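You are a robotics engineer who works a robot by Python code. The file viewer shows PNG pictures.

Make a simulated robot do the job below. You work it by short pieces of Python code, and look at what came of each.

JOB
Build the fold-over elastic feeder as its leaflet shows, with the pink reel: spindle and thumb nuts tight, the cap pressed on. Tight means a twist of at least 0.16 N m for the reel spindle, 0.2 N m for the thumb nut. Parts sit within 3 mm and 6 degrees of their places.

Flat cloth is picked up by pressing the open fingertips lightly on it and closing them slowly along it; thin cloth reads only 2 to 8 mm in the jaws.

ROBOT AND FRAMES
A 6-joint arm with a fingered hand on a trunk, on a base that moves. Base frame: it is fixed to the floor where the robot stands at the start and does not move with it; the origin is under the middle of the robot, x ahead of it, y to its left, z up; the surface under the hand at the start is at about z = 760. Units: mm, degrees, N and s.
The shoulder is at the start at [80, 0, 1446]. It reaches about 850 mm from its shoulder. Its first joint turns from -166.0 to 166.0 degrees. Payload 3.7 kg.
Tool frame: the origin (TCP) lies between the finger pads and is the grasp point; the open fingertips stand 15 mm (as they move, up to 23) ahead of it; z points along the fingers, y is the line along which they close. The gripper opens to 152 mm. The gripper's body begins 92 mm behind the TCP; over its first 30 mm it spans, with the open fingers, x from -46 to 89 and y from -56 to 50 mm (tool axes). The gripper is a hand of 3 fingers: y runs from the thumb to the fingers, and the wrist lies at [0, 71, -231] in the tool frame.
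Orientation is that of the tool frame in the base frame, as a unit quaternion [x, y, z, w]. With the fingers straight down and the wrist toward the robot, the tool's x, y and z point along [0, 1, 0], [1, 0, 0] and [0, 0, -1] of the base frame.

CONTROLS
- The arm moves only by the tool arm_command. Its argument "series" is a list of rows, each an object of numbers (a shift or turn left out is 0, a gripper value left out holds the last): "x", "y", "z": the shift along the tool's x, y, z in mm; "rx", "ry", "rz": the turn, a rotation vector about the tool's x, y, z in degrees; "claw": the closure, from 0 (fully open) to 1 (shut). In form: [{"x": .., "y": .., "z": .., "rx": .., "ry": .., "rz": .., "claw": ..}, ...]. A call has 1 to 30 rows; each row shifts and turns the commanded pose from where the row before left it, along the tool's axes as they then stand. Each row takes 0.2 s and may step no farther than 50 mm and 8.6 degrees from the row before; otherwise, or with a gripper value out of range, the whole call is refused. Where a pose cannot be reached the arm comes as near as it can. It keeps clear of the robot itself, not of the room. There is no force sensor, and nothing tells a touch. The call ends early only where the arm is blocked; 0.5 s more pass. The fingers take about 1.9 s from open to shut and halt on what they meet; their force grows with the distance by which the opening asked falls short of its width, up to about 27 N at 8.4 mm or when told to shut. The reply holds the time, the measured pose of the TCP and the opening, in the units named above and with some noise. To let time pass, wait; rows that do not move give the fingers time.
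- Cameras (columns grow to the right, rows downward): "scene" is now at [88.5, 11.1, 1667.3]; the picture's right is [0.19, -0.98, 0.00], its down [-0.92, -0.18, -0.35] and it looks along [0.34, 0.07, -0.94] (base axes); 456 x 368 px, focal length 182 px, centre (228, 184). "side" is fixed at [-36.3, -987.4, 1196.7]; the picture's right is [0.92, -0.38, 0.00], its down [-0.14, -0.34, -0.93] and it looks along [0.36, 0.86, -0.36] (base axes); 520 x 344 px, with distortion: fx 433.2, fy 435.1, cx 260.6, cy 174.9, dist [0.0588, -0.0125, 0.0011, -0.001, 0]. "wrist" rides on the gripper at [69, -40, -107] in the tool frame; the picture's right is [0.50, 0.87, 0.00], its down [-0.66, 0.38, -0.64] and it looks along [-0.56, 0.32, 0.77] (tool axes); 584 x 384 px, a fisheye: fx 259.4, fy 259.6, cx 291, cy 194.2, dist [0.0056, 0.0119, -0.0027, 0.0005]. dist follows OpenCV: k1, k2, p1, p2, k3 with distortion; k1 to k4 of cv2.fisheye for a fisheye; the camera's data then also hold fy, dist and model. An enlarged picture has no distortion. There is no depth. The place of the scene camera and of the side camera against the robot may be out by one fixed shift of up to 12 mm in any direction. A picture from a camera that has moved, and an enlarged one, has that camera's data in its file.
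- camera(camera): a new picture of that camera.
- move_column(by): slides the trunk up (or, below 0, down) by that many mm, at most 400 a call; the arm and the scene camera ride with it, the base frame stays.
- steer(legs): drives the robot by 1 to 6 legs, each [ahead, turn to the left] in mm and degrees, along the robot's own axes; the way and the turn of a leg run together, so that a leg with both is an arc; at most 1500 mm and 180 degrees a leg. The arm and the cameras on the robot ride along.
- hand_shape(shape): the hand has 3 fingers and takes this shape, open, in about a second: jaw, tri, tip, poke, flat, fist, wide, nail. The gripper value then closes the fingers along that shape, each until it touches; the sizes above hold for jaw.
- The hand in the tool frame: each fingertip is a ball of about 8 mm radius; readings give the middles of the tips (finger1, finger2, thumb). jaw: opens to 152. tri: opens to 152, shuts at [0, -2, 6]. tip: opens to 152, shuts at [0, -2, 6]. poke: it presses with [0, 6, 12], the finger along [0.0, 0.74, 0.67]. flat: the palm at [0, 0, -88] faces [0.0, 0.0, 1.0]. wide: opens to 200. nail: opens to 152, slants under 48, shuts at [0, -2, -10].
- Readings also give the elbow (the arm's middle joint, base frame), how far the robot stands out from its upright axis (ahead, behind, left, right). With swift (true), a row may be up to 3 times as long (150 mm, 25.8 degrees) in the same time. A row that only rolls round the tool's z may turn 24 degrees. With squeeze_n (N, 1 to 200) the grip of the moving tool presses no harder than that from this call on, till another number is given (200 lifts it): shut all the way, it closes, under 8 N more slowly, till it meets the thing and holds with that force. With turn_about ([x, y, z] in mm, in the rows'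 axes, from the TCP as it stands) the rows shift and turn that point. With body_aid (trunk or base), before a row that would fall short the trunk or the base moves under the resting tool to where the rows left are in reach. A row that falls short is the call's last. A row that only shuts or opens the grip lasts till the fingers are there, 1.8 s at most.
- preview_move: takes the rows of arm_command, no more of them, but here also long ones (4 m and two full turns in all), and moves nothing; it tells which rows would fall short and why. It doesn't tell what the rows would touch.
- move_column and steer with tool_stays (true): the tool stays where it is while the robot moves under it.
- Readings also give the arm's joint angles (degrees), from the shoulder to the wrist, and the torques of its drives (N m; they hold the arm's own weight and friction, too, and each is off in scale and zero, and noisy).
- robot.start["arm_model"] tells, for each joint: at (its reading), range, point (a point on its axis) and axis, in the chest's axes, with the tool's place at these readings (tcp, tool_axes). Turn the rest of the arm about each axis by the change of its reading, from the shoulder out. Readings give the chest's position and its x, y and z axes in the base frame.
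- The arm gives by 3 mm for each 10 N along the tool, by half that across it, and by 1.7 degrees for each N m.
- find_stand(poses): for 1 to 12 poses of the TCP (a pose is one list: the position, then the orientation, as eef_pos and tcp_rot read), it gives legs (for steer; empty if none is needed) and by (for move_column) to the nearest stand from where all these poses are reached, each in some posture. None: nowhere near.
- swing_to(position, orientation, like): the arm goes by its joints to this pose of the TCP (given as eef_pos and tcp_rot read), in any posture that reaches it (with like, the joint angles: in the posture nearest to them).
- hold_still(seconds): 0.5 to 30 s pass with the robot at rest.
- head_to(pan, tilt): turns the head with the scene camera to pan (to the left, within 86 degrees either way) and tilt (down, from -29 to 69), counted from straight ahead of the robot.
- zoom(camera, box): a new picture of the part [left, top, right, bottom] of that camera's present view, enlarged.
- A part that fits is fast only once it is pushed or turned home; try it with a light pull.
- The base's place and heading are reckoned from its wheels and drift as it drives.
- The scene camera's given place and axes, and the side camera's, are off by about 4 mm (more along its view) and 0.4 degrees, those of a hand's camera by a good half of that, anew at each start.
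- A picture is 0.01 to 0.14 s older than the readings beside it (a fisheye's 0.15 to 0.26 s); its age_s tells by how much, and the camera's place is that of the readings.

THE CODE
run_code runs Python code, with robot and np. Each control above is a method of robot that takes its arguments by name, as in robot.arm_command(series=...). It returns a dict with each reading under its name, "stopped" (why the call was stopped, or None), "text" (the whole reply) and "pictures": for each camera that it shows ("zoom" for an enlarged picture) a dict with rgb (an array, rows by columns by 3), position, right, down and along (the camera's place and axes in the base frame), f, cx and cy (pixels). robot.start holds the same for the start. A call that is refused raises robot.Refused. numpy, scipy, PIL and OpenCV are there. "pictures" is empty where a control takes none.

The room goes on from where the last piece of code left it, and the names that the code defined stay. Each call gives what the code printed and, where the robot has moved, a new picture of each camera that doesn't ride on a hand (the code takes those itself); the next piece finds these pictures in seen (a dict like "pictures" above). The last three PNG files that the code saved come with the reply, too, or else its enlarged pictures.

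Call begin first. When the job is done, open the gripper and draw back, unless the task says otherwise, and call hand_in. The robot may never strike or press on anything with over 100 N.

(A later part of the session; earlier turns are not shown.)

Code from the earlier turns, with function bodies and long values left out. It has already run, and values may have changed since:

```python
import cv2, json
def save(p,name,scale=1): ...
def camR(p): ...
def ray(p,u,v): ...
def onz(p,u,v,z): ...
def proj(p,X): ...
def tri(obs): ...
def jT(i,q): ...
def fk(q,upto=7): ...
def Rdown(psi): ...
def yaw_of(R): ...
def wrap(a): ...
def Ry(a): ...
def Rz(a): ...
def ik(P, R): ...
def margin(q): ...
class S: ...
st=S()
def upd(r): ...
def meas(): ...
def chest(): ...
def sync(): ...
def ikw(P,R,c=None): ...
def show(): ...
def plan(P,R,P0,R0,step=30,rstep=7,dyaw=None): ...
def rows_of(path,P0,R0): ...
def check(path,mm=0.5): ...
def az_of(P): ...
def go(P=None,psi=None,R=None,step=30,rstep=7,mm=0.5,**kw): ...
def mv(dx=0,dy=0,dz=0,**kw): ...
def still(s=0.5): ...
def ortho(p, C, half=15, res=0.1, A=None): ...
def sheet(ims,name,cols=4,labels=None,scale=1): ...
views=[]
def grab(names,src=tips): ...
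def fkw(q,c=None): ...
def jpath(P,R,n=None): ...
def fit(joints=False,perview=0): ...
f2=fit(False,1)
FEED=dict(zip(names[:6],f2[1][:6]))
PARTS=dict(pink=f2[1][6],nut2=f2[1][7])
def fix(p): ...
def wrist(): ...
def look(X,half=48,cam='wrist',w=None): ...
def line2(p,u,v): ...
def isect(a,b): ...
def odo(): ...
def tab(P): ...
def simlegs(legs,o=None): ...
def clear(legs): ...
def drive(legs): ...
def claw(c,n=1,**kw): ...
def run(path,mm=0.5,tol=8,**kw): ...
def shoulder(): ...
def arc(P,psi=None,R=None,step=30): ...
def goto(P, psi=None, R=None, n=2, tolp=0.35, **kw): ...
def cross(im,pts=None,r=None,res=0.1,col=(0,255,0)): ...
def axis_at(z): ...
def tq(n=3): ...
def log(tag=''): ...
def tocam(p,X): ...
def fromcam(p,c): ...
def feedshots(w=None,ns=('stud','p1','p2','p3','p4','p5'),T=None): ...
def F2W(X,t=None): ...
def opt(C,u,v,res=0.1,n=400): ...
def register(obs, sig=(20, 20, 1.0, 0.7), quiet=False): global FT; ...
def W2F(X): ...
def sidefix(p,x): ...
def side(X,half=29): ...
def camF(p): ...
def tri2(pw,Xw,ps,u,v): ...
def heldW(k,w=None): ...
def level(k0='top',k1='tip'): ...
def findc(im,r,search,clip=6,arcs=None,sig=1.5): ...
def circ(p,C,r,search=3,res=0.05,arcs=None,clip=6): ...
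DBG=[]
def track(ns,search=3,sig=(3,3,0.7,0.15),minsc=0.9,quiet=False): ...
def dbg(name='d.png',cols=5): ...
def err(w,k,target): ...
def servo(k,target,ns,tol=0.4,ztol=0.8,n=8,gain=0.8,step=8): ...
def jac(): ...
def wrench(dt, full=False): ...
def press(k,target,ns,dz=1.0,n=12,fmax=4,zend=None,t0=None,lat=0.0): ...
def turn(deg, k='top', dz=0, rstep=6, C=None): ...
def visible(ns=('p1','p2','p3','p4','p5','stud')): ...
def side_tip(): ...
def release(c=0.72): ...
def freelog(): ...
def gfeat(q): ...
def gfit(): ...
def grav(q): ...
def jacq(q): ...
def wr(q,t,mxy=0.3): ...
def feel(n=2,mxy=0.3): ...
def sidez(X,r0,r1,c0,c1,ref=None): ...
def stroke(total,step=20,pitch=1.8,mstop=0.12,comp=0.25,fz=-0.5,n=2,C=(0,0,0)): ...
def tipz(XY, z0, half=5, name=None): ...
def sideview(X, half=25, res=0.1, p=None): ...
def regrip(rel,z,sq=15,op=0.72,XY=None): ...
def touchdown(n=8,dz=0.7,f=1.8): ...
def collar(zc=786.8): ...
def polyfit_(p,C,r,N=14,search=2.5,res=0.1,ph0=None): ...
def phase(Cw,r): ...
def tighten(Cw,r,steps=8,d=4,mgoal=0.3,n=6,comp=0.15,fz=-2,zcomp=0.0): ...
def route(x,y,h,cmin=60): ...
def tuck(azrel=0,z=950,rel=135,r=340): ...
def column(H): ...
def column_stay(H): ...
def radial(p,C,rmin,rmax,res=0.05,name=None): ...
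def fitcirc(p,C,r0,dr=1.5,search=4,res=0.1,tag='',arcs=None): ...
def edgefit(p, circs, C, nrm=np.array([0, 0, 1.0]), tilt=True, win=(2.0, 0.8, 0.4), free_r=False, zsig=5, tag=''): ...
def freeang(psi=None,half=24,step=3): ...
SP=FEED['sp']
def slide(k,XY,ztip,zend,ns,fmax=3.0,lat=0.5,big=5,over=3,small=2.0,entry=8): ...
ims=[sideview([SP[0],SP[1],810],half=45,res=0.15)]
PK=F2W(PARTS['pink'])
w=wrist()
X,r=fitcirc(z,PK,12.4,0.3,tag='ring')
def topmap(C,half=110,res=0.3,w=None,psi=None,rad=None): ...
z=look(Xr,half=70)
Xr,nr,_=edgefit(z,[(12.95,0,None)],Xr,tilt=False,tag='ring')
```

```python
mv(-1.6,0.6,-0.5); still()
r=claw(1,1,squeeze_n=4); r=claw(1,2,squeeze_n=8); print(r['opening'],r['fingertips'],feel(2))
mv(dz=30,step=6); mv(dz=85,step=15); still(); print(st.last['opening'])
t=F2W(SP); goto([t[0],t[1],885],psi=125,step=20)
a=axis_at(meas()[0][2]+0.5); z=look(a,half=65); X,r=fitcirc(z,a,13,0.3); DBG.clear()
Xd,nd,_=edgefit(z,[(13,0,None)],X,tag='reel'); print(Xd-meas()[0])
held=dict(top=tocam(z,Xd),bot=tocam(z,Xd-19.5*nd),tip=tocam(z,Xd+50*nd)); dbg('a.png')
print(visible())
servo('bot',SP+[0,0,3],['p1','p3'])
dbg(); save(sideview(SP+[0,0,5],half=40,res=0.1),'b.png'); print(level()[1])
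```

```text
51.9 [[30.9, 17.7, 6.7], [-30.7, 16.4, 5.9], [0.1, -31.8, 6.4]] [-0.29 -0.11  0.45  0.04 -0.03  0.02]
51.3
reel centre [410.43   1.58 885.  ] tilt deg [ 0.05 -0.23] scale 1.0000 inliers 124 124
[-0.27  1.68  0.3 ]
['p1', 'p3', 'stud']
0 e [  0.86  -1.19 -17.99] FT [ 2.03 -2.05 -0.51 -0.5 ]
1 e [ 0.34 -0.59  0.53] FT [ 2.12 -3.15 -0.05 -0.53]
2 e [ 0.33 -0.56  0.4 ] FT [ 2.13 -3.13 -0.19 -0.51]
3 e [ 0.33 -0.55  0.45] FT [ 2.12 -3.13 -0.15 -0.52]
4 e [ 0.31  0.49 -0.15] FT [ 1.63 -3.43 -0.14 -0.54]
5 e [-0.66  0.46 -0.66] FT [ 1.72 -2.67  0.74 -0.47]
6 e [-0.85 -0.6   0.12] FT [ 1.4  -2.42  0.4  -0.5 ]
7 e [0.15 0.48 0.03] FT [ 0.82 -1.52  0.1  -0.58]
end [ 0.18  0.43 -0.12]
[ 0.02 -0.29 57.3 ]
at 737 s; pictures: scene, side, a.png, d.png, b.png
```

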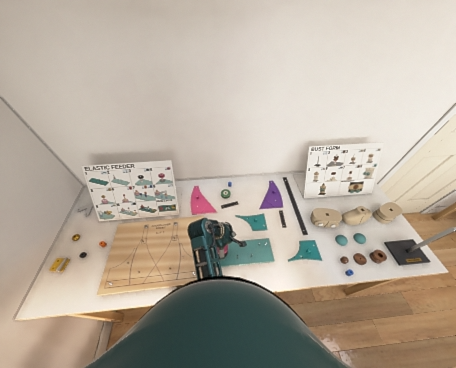

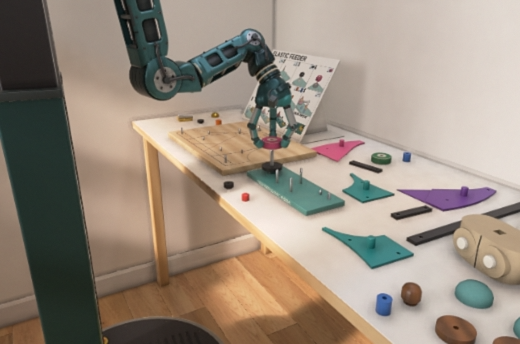

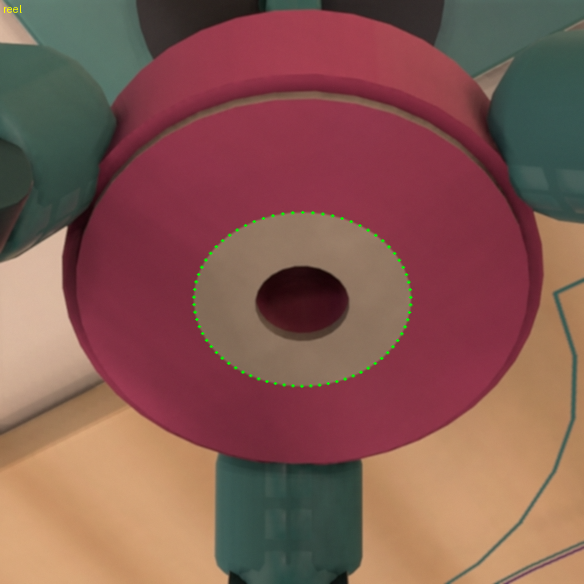

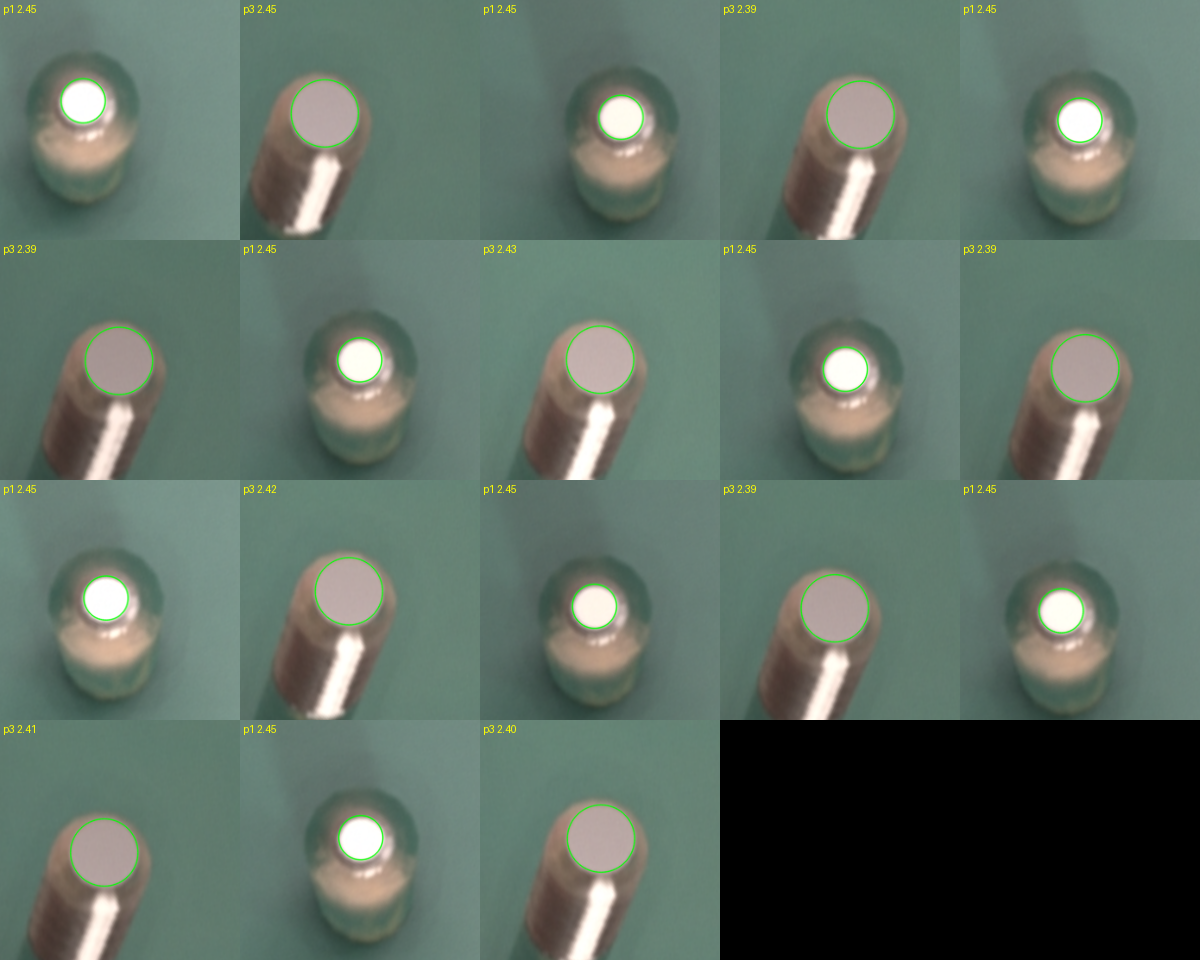

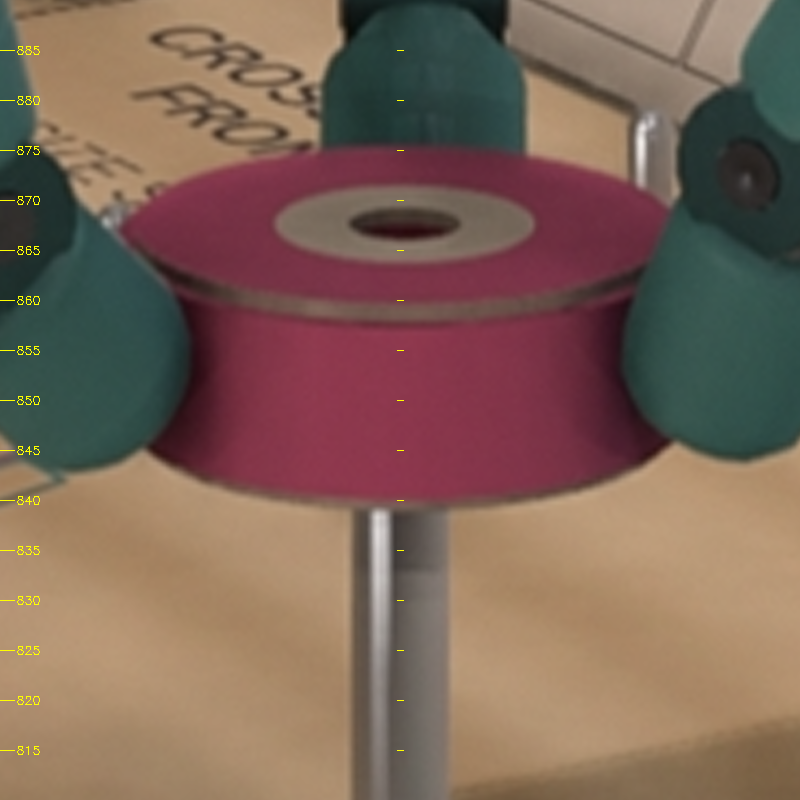

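```python
claw(1,2,squeeze_n=5)
zb,W=slide('bot',SP,845,795.8,['p1','p3'],fmax=3,big=4)
DBG.clear(); ims=[sideview([SP[0],SP[1],815],half=45,res=0.15)]
if zb<797.5:
    release(0.54); mv(dz=3); still(); ims.append(sideview([SP[0],SP[1],815],half=45,res=0.15))
sheet(ims,'b.png',cols=2)
```

```text
0 zb 845.8 e [0.19 0.42] F [ 0.23 -0.01 -0.1 ] open 52.1
1 zb 843.2 e [-0.08  0.38] F [-0.14 -0.28  0.03] open 52.9
2 zb 842.3 e [ 0.28 -0.56] F [-0.27 -0.11  0.04] open 53.2
3 zb 839.5 e [ 0.44 -0.59] F [ 0.24 -0.52  0.05] open 53.0
4 zb 837.7 e [ 0.31 -0.6 ] F [-0.09 -0.26  0.57] open 52.7
5 zb 836.0 e [ 0.11 -0.6 ] F [-0.27 -0.21  0.21] open 52.7
6 zb 832.0 e [0.3 0.4] F [ 0.53 -0.   -0.06] open 52.7
7 zb 828.3 e [-0.65  0.55] F [ 2.43 -1.63 -0.84] open 54.0
8 zb 824.1 e [-0.31  0.16] F [ 0.26 -0.11  0.  ] open 54.0
9 zb 819.4 e [-0.14  0.73] F [ 0.63 -1.3  -0.6 ] open 53.8
10 zb 815.3 e [-0.1   0.22] F [ 0.15 -0.26  0.06] open 53.7
11 zb 811.8 e [ 0.1  -0.26] F [-0.36 -0.26  0.23] open 53.0
12 zb 807.7 e [-0.07 -0.33] F [ 0.15 -0.27  0.06] open 53.0
13 zb 804.7 e [-0.16 -0.38] F [ 0.17 -0.22  0.11] open 53.0
14 zb 799.9 e [-0.14  0.41] F [ 0.26 -0.2  -0.23] open 53.0
15 zb 798.2 e [-0.23  0.38] F [-0.14 -0.12  0.4 ] open 53.0
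16 zb 797.4 e [-0.24  0.41] F [ 0.24 -0.1   0.26] open 53.0
17 zb 796.3 e [-0.29 -0.6 ] F [-0.11  0.41 -1.64] open 53.7
18 zb 796.4 e [ 0.34 -0.05] F [-0.12 -0.84 -3.47] open 53.3
contact
at 777 s; pictures: scene, side, b.png
```

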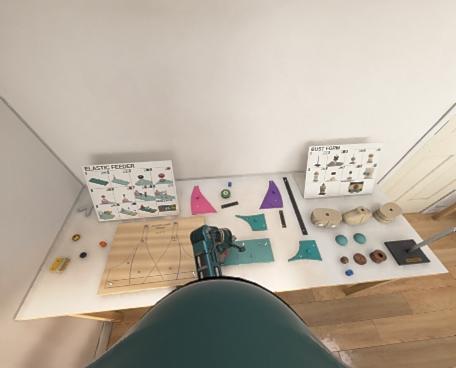

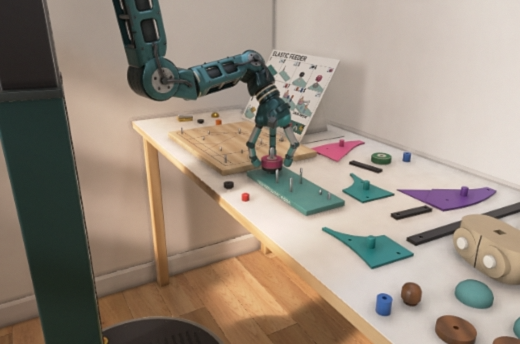

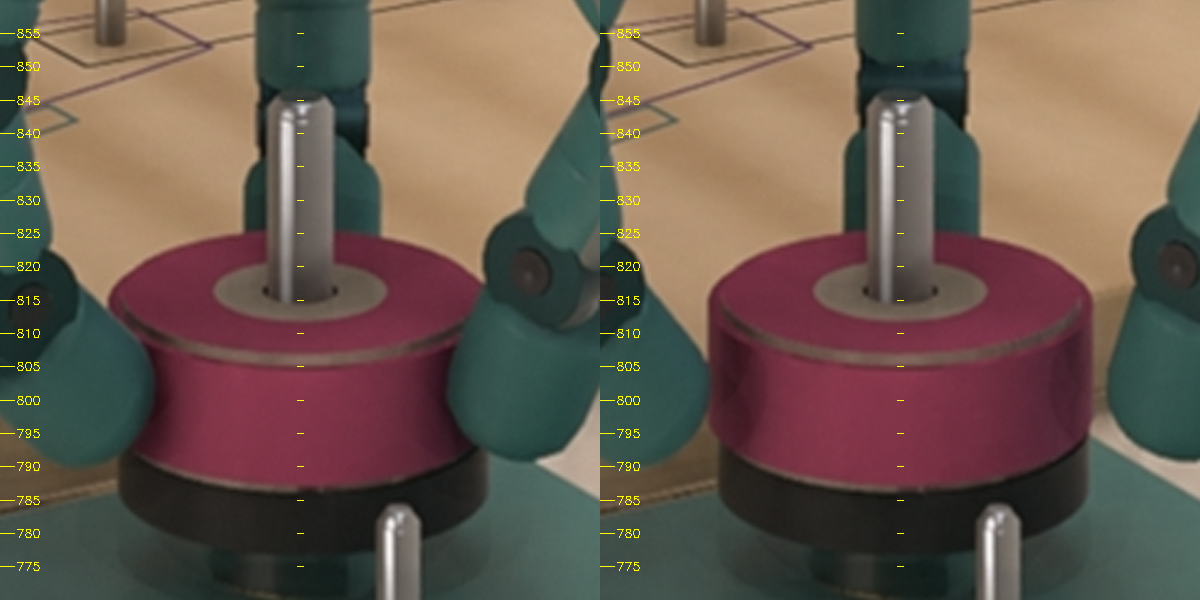

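```python
mv(dz=75,step=12); claw(0.65,1); tuck(azrel=-15)
b=route(140,290,20); print(b); drive(b[1])
upd(robot.head_to(pan=45,tilt=50))
CN=np.array([470,720,770.])
arc([430,660,890],psi=az_of(CN)+140); still(); show()
w=wrist(); save(w,'a.png',2)
save(side(CN,half=29),'c.png',2)
```

```text
(np.float64(905.9112443531925), [[-50, 0], [0, np.float64(68.25786478217455)], [np.float64(311.0640556601452), 0], [0, np.float64(-48.357864782174545)], [75, 0]], {'col': 61, 'leg': 123, 'wall': 174, 'handwall': 188, 'handfwd': 591})
{'col': 61, 'leg': 123, 'wall': 174, 'handwall': 188, 'handfwd': 591} [140. 290.  20.]
odo [130.4 286.4  20.4]
t 791.4 P [545.6 343.2 950.3] yaw 140.4 err [0. 0. 0.] [0. 0. 0.] open 52.9 q [5.7, 4.9, 0.0, 122.7, -31.7, -99.8, -139.1] chest [133.3, 285.2, 1386.8]
t 797.3 P [429.3 659.6 889.8] yaw -162.8 err [-0.7 -0.4 -0.2] [0.14 0.18 0.  ] open 52.9 q [-44.0, 11.7, 0.0, 99.5, -28.2, -82.4, -136.3] chest [132.6, 285.5, 1386.2]
at 797 s; pictures: scene, side, a.png, c.png
```

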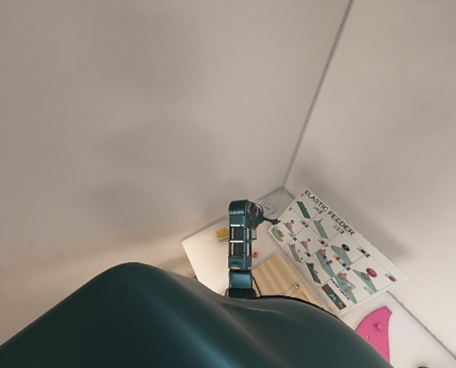

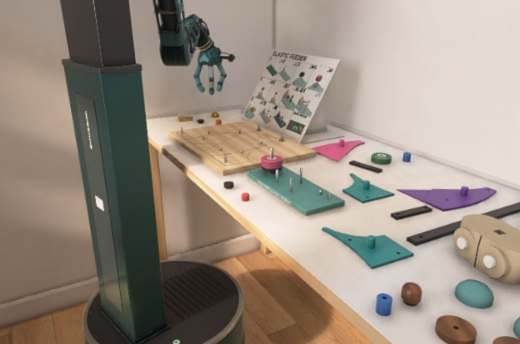

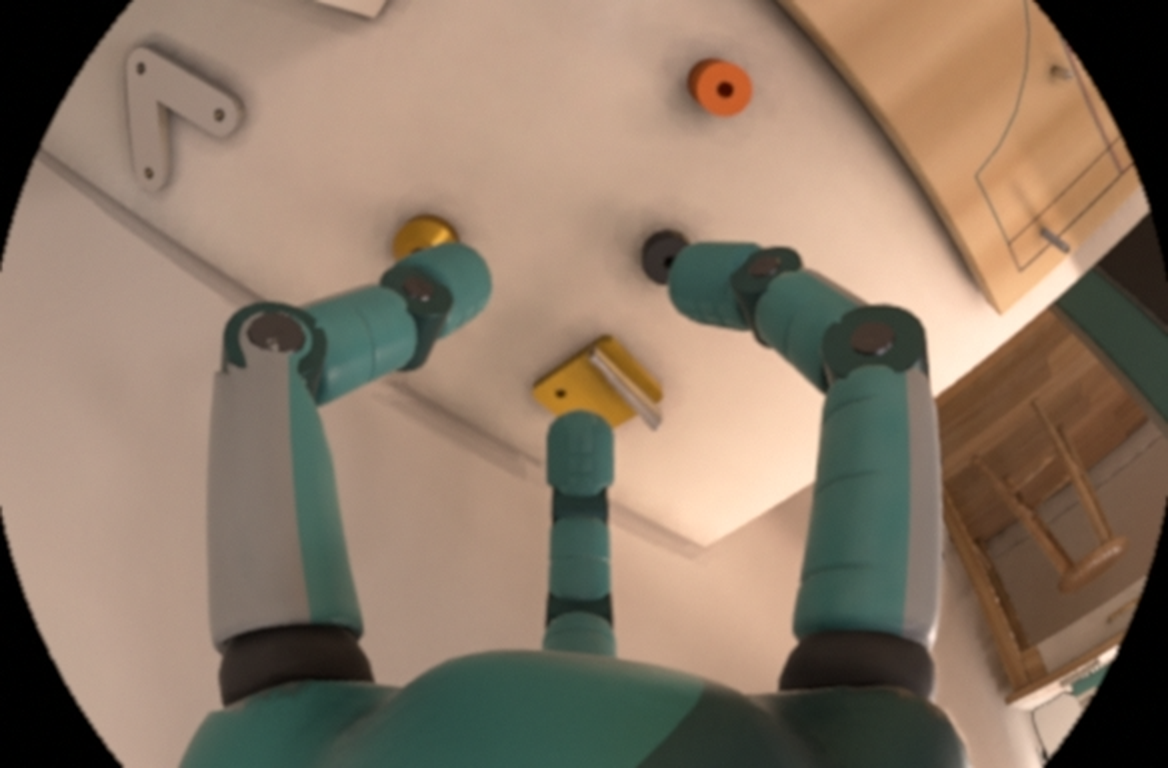

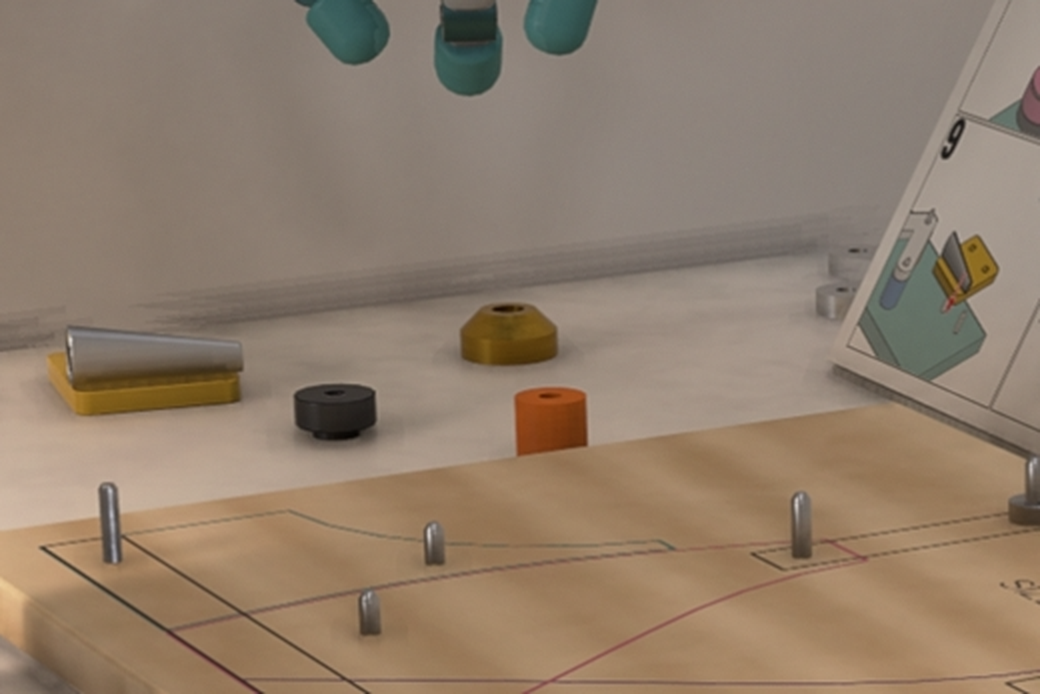

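```python
wL=w
LP={n:onz(w,u/2,v/2,z) for n,(u,v,z) in dict(cone=(420,252,775),orange=(725,89,784),nut1=(670,261,774),Va=(140,68,769),V1=(149,173,769),V2=(219,115,769),leaf=(374,17,760),edgeL=(300,337,759),edgeL2=(700,545,759),fold=(560,393,768)).items()}; print(LP)
zV=look((LP['Va']+LP['V1']+LP['V2'])/3,half=55,w=w); save(zV,'b.png',1.5)
c=LP['cone']; goto([c[0],c[1],815],psi=197,step=20); show()
z=look(c,half=48); save(z,'a.png',1.5)
X,r=fitcirc(z,c,5.4,0.45,search=6,tag='hole'); print(X,r)
save(cross(ortho(z,X,22,0.05),r=[5.4,9,17],res=0.05),'c.png')
```

```text
{'cone': array([465.8 , 731.19, 775.  ]), 'orange': array([431.69, 579.17, 784.  ]), 'nut1': array([379.45, 647.5 , 774.  ]), 'Va': array([651.88, 756.07, 769.  ]), 'V1': array([619.12, 805.16, 769.  ]), 'V2': array([593.26, 747.39, 769.  ]), 'leaf': array([556.84, 663.95, 760.  ]), 'edgeL': array([487.32, 840.94, 759.  ]), 'edgeL2': array([140.53, 786.65, 759.  ]), 'fold': array([351.53, 748.06, 768.  ])}
t 801.2 P [465.9 731.1 816.6] yaw -162.8 err [ 0.1  -0.09  1.6 ] [-0.14  0.39  0.25] open 52.9 q [-43.9, 26.0, 0.0, 61.2, -32.0, -61.8, -124.0] chest [132.9, 285.3, 1386.9]
[464.9  733.53 775.  ] 5.700000000000002
at 801 s; pictures: scene, side, b.png, a.png, c.png
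```

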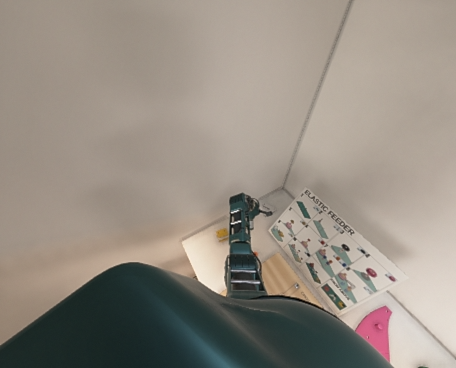

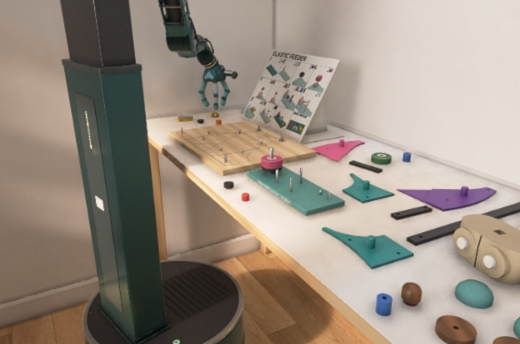

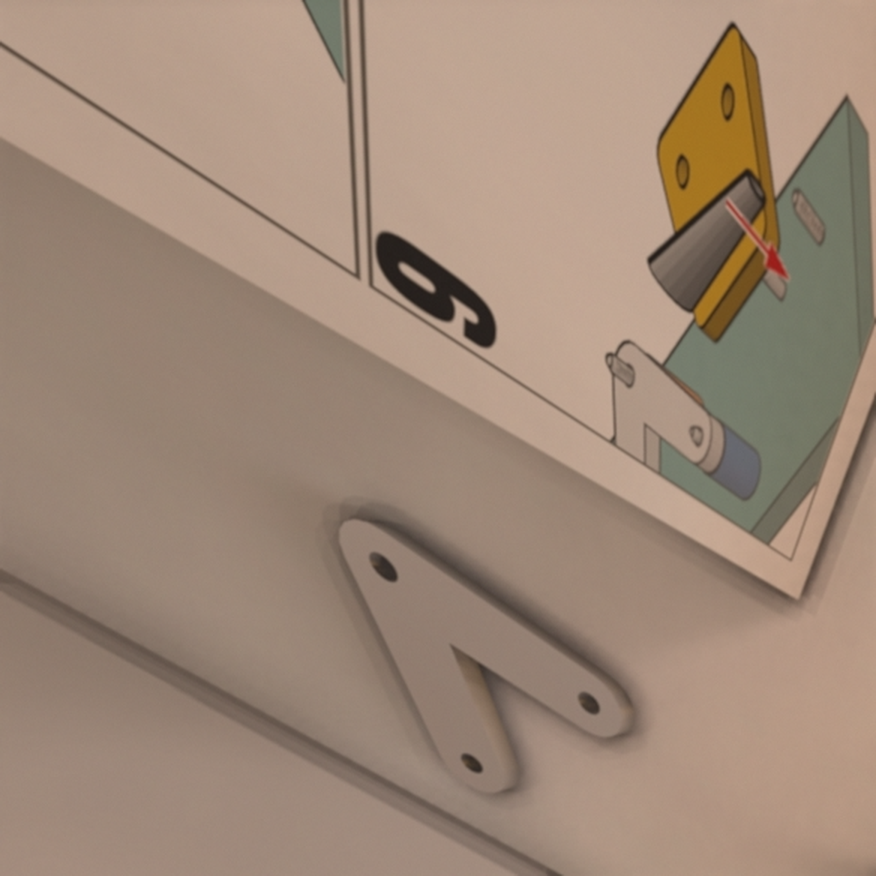

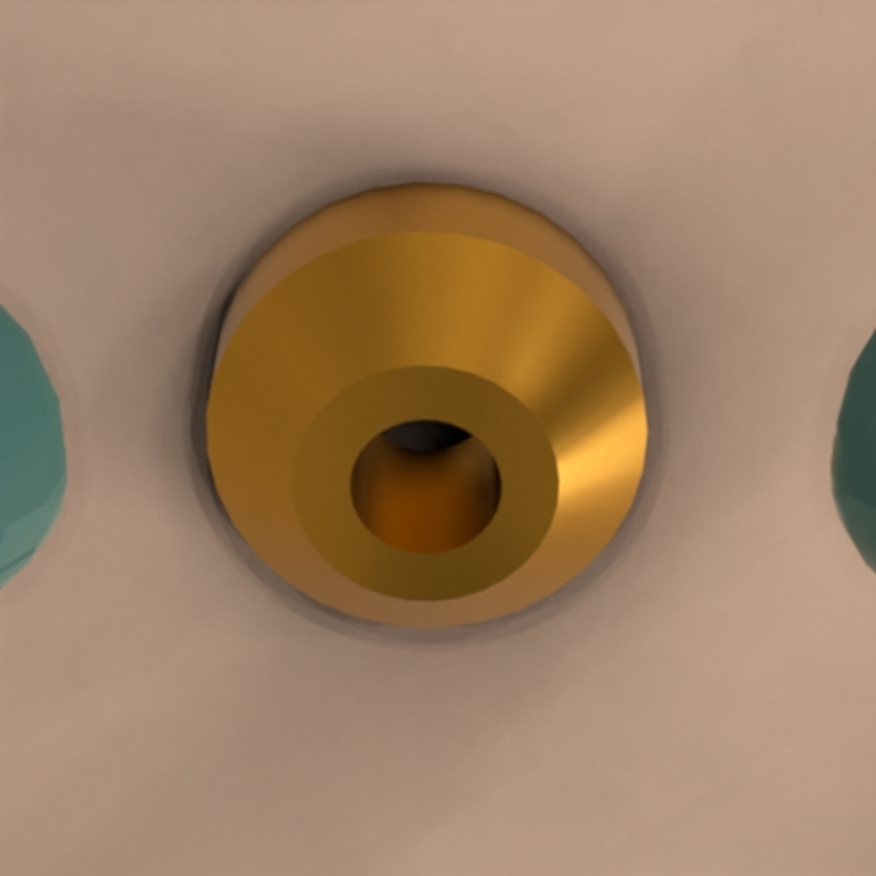

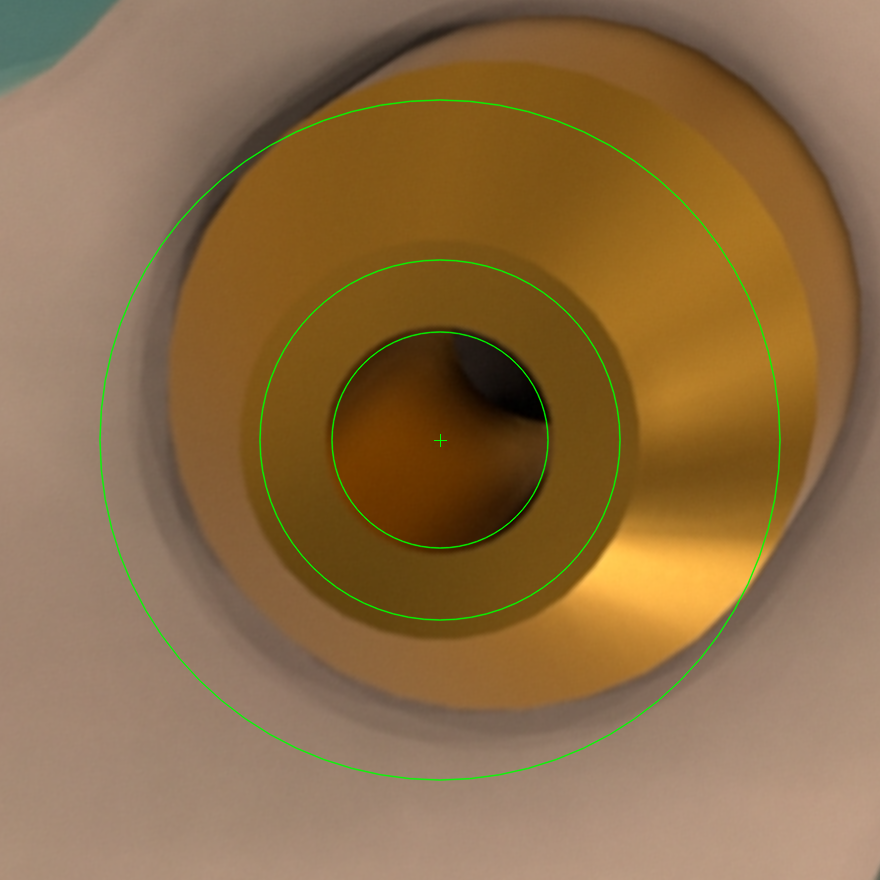

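```python
Xc=X.copy(); DBG.clear()
mv(dz=60); arc([500,130,900],psi=75); 
upd(robot.hand_shape(shape='nail')); r=claw(0.71,3,squeeze_n=5); still(1); print(st.last['opening'],st.last['fingertips'])
go(psi=66+60); still()
P=meas()[0]; a1=sideview(W2F(P)+[0,0,15],half=60,res=0.15,p=side(P,half=35)); print(P)
r=claw(0.8,3); still(1); print(st.last['opening'],st.last['fingertips'])
go(psi=96); still()
a2=sideview(W2F(P)+[0,0,15],half=60,res=0.15,p=side(P,half=35)); sheet([a1,a2],'a.png'); save(wrist(),'b.png',2)
```

```text
43.3 [[25.8, 15.0, -10.1], [-25.9, 14.7, -9.4], [-0.6, -30.7, -9.8]]
[500.9 129.7 901.3]
29.8 [[19.8, 12.0, -10.5], [-19.1, 10.9, -9.8], [0.2, -22.7, -10.0]]
at 821 s; pictures: scene, side, a.png, b.png
```

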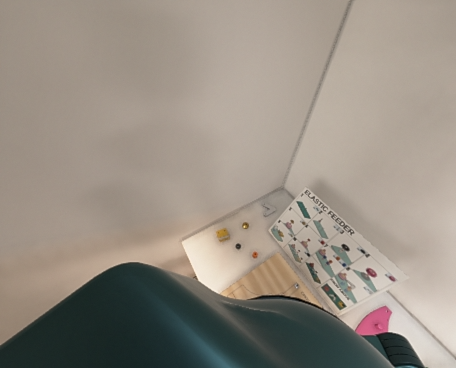

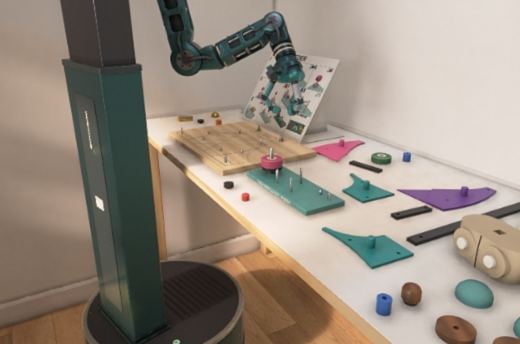

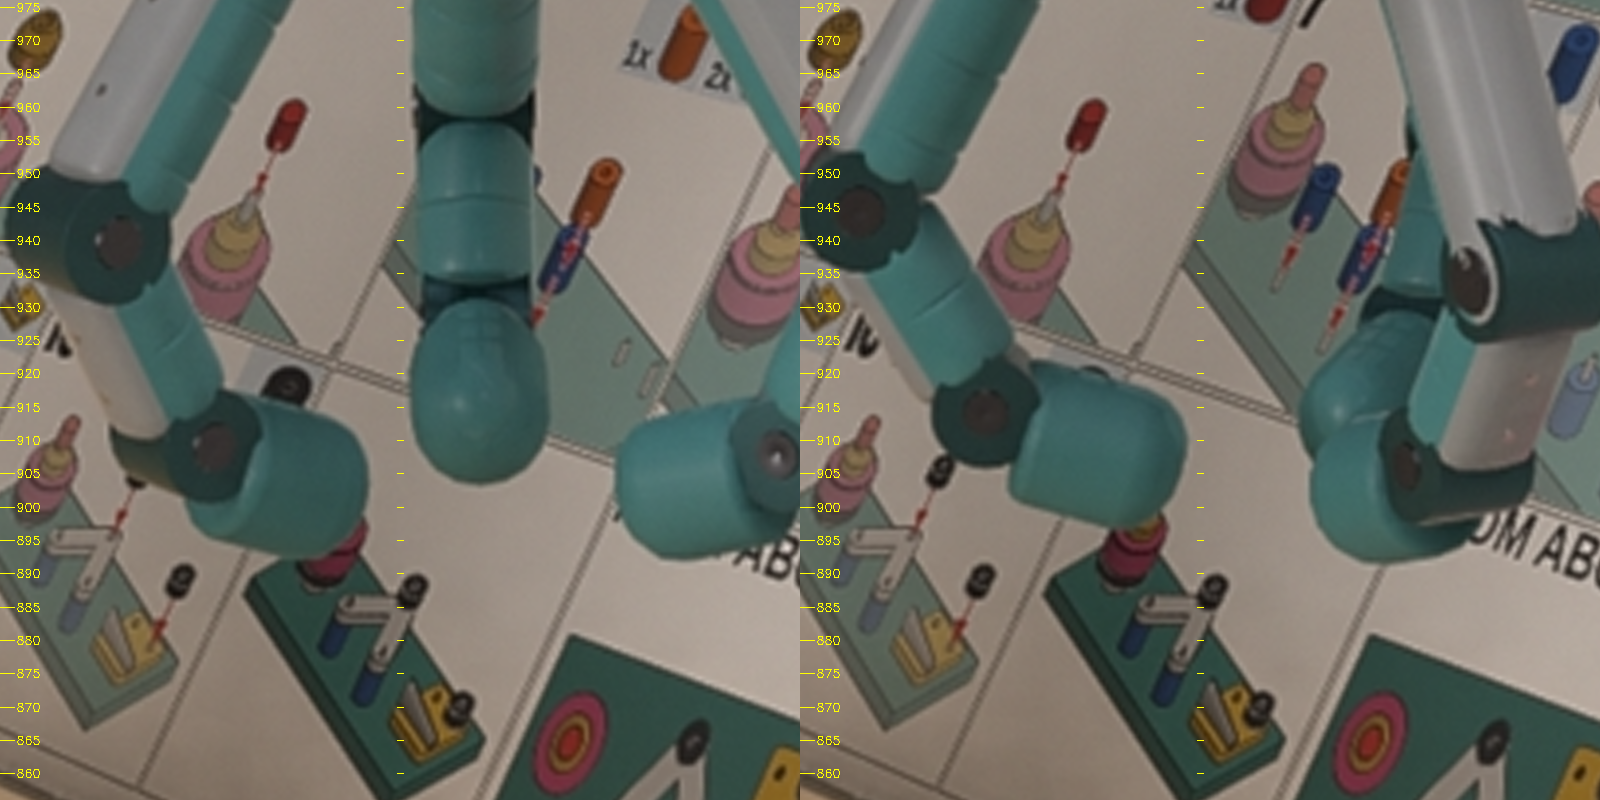

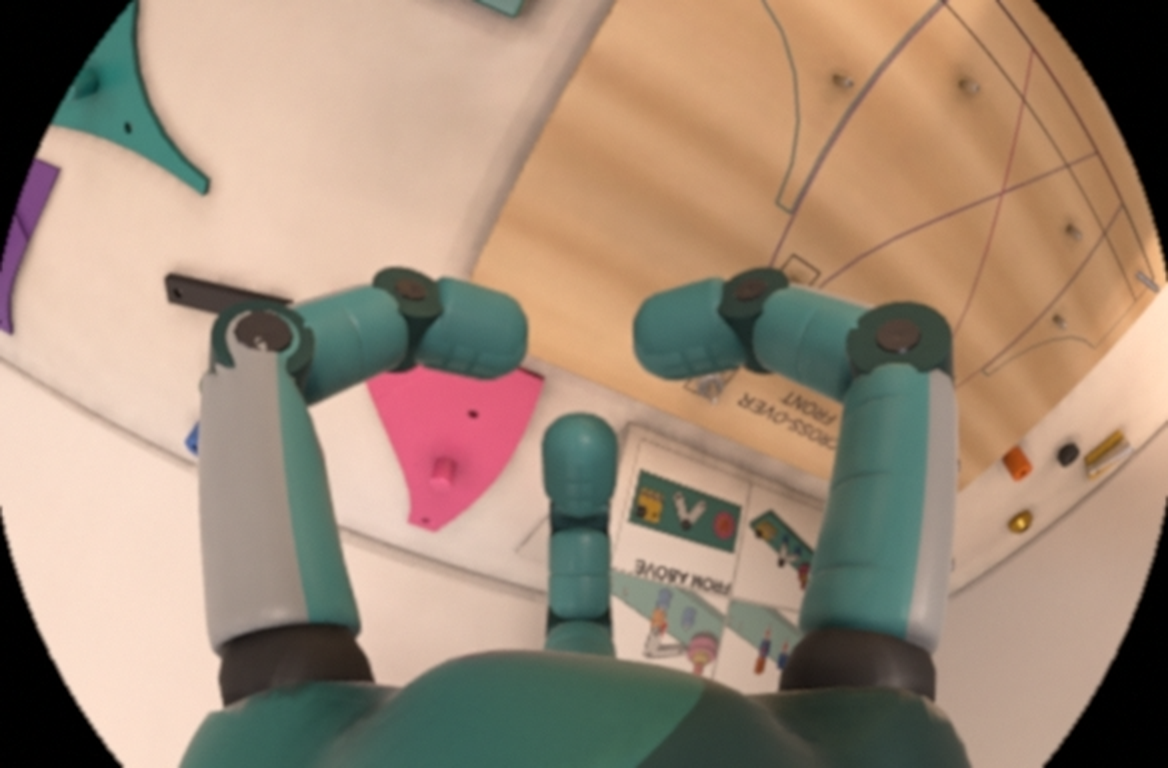

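```python
claw(0.7,3); still()
arc([Xc[0]-15,Xc[1]-20,880],psi=197); goto([Xc[0],Xc[1],790],psi=197,step=15)
CONE=[(10,0,None),(5.65,0,None)]
z=look(Xc,half=48); X,r=fitcirc(z,Xc,5.65,0.0); DBG.clear(); X,n_,_=edgefit(z,CONE,X,tilt=False,tag='cone'); print(X-axis_at(X[2]))
goto([X[0],X[1],769],psi=197,step=6)
z=look(X,half=55); X,r=fitcirc(z,X,5.65,0.0); DBG.pop(); X,n_,_=edgefit(z,CONE,X,tilt=False,tag='cone'); e=X-axis_at(X[2]); print(e)
mv(e[0],e[1],0); touchdown(n=14,dz=0.9,f=1.2); print(st.last['fingertips'])
dbg(); save(side(CN,half=29),'c.png',2)
```

```text
cone centre [464.02 734.35 774.67] tilt deg [0. 0.] scale 1.0000 inliers 243 244
[-0.96  0.28  0.  ]
cone centre [463.66 734.67 775.16] tilt deg [0. 0.] scale 1.0000 inliers 243 244
[-0.45  0.46  0.  ]
z 767.2 Fz -0.7 47.1
z 767.2 Fz -0.1 47.1
z 767.0 Fz 0.2 47.1
z 763.8 Fz -0.0 47.1
z 763.7 Fz -1.0 47.1
z 763.7 Fz -0.4 47.1
z 763.3 Fz 0.4 47.1
z 762.1 Fz -0.5 47.1
z 760.8 Fz -1.2 47.1
[[27.4, 15.9, -10.5], [-26.7, 15.0, -10.1], [-0.5, -30.3, -10.6]]
at 850 s; pictures: scene, side, d.png, c.png
```

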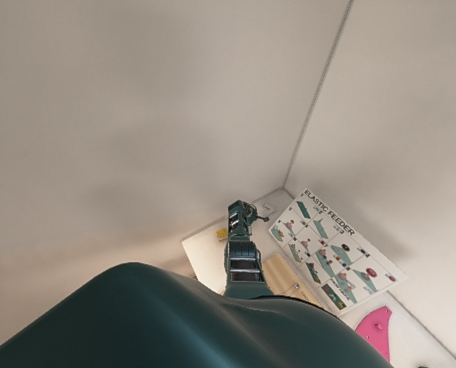

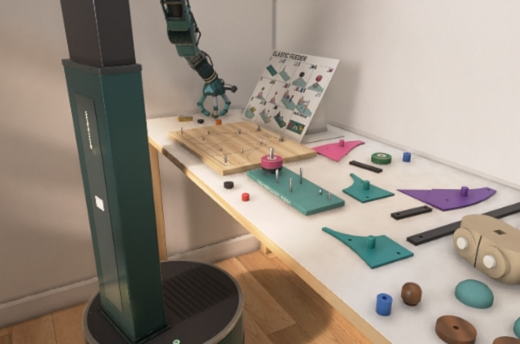

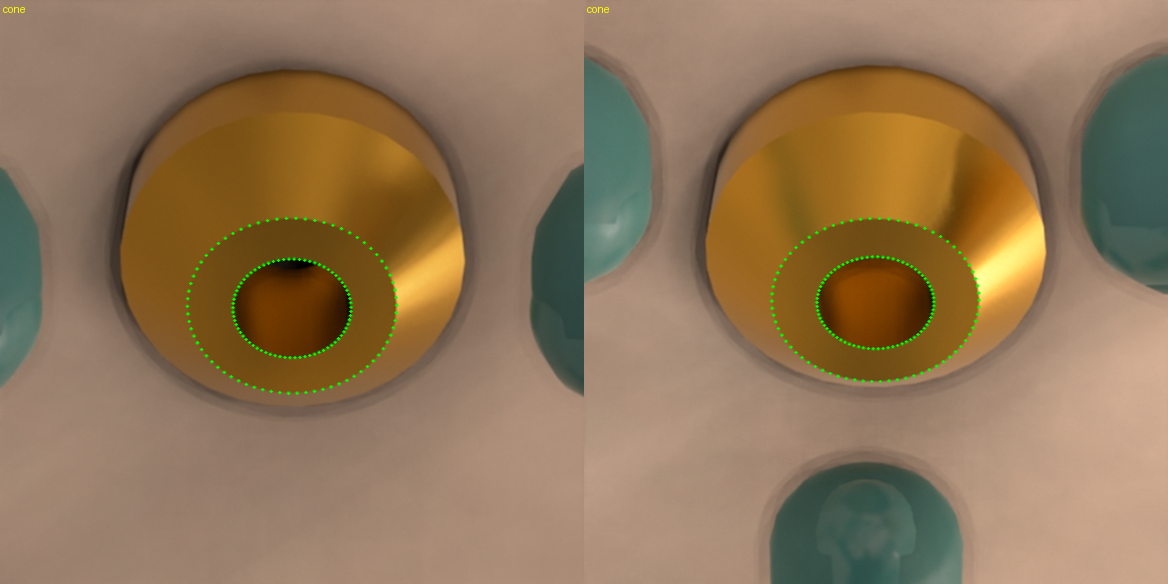

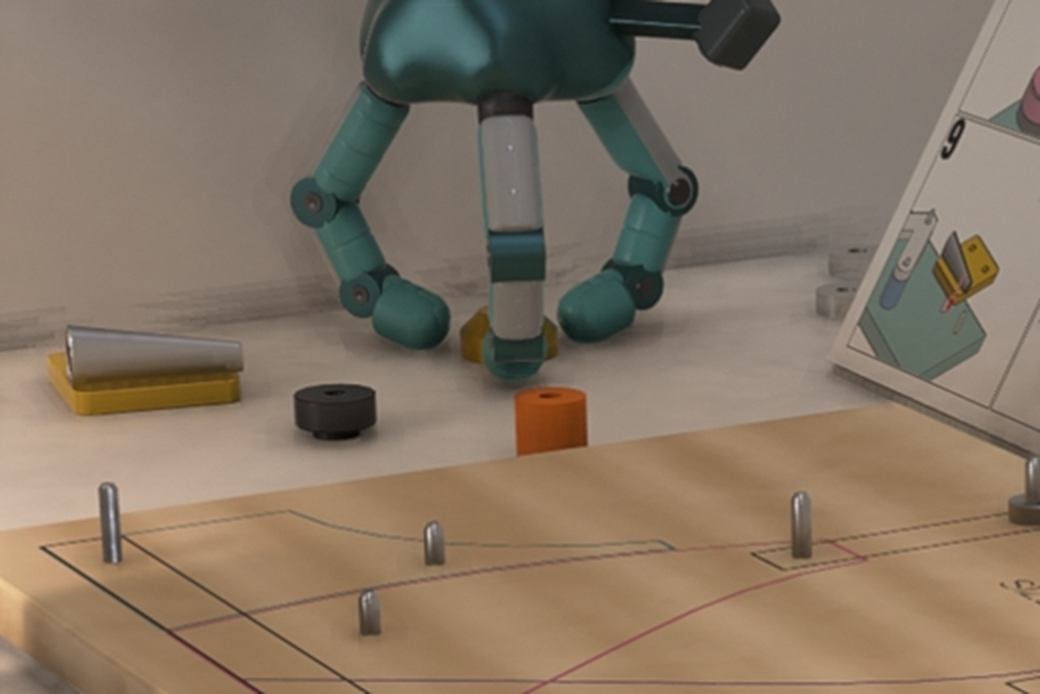

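```python
touchdown(n=3,dz=0.7,f=1.0)
r=claw(1,2,squeeze_n=5); print(r['opening'],r['fingertips'],feel(2))
def conepose(X0):
    z=look(X0,half=55); X,r=fitcirc(z,X0,5.65,0.0); DBG.pop(); X,n_,_=edgefit(z,CONE,X,tag='cone'); print('rel',X-meas()[0],'open',st.last['opening']); return z,X,n_
z,X,n_=conepose(X)
mv(dz=6,step=3); still(); z,X,n_=conepose(X+[0,0,5])
still(10); z,X,n_=conepose(X)
dbg(); save(side(CN,half=29),'c.png',2)
```

```text
z 760.8 Fz 0.3 47.1
z 760.2 Fz -1.2 47.1
29.7 [[19.7, 11.3, -10.0], [-19.4, 10.7, -10.5], [0.8, -23.5, -10.2]] [ 0.16  0.53 -0.38 -0.1   0.05 -0.03]
cone centre [464.49 735.31 774.45] tilt deg [ 0.12 -0.13] scale 1.0000 inliers 239 244
rel [ 1.29 -0.59 14.25] open 29.5
cone centre [464.81 734.69 778.22] tilt deg [-0.25  0.62] scale 1.0000 inliers 240 244
rel [ 1.11 -1.31 15.92] open 29.5
cone centre [464.85 734.85 778.26] tilt deg [0.45 0.55] scale 1.0000 inliers 241 244
rel [ 1.05 -1.25 15.86] open 29.7
at 868 s; pictures: scene, side, d.png, c.png
```

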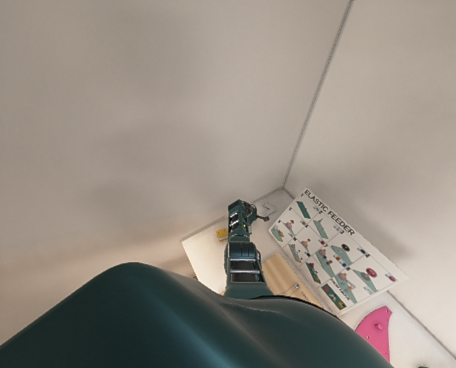

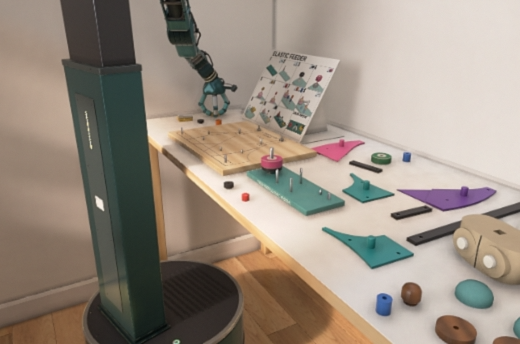

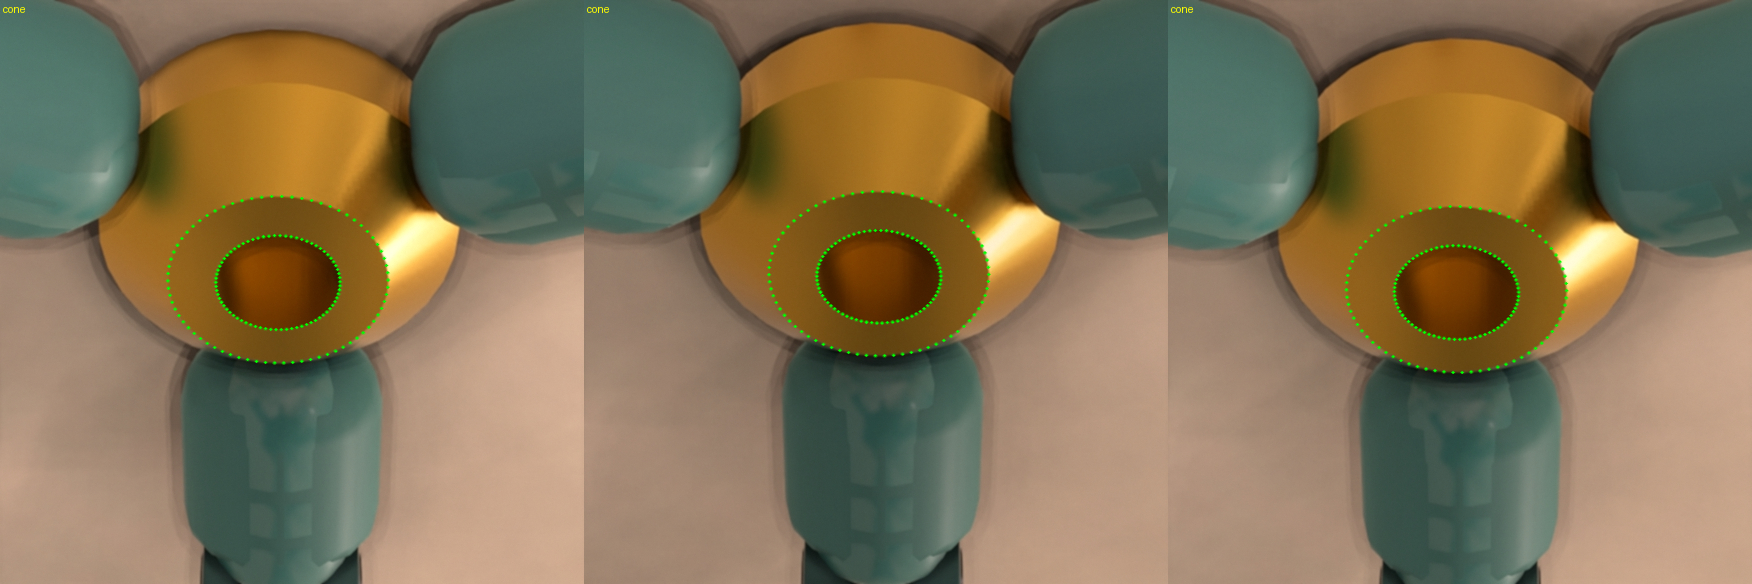

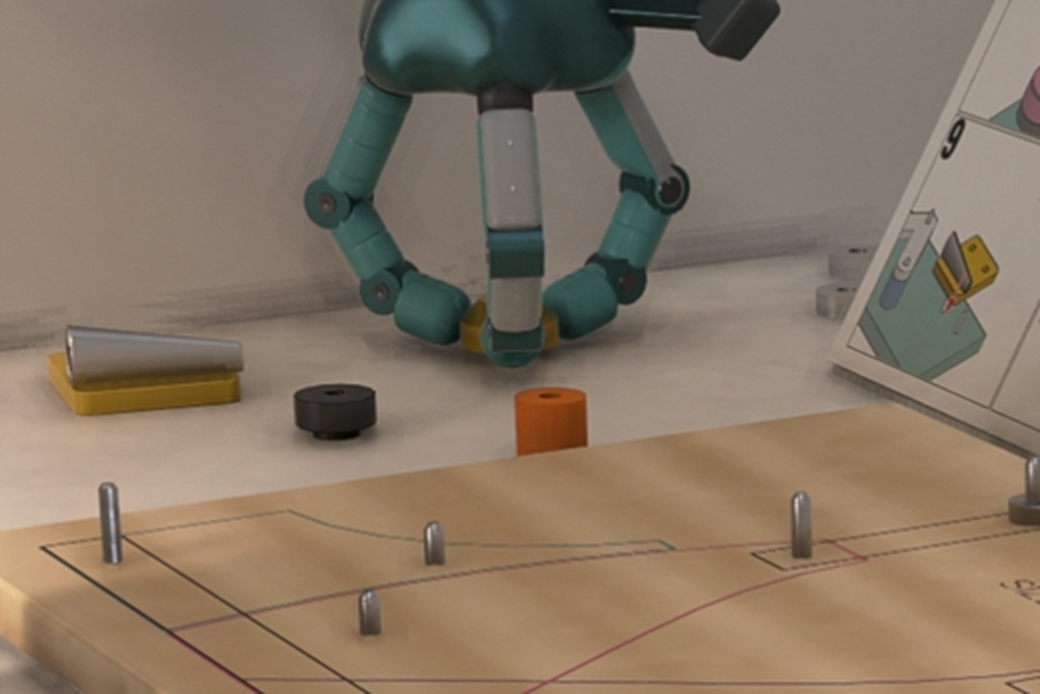

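```python
held=dict(top=tocam(z,X),bot=tocam(z,X-15.5*n_),tip=tocam(z,X+50*n_))
mv(dz=40,step=8); go([455,700,875],step=12)
FT=np.array([-7,6,0,0.3]); t=F2W(SP)
arc([t[0]+5,t[1]-5,885],psi=az_of(t)+150,step=18); still(); show()
w=wrist(); save(w,'a.png',2)
sh=feedshots(w,('sp','p1','p2','p3','p4','p5'))
sheet([cross(ortho(z,F2W(FEED[n]),20,0.1)) for n,z in sh.items()],'b.png',cols=3,labels=list(sh))
z,X,n_=conepose(heldW('top')); DBG.clear()
```

```text
t 884.8 P [406.9   3.9 882.4] yaw 92.1 err [ 1.08  0.68 -2.6 ] [ 0.23 -0.11 -0.32] open 28.4 q [70.9, 3.2, 0.0, 109.0, -23.1, -79.6, -145.1] chest [132.6, 284.8, 1386.2]
cone centre [409.24   2.74 893.74] tilt deg [10.24 -2.97] scale 1.0000 inliers 239 242
rel [ 2.34 -1.16 11.34] open 28.4
at 885 s; pictures: scene, side, a.png, b.png
```

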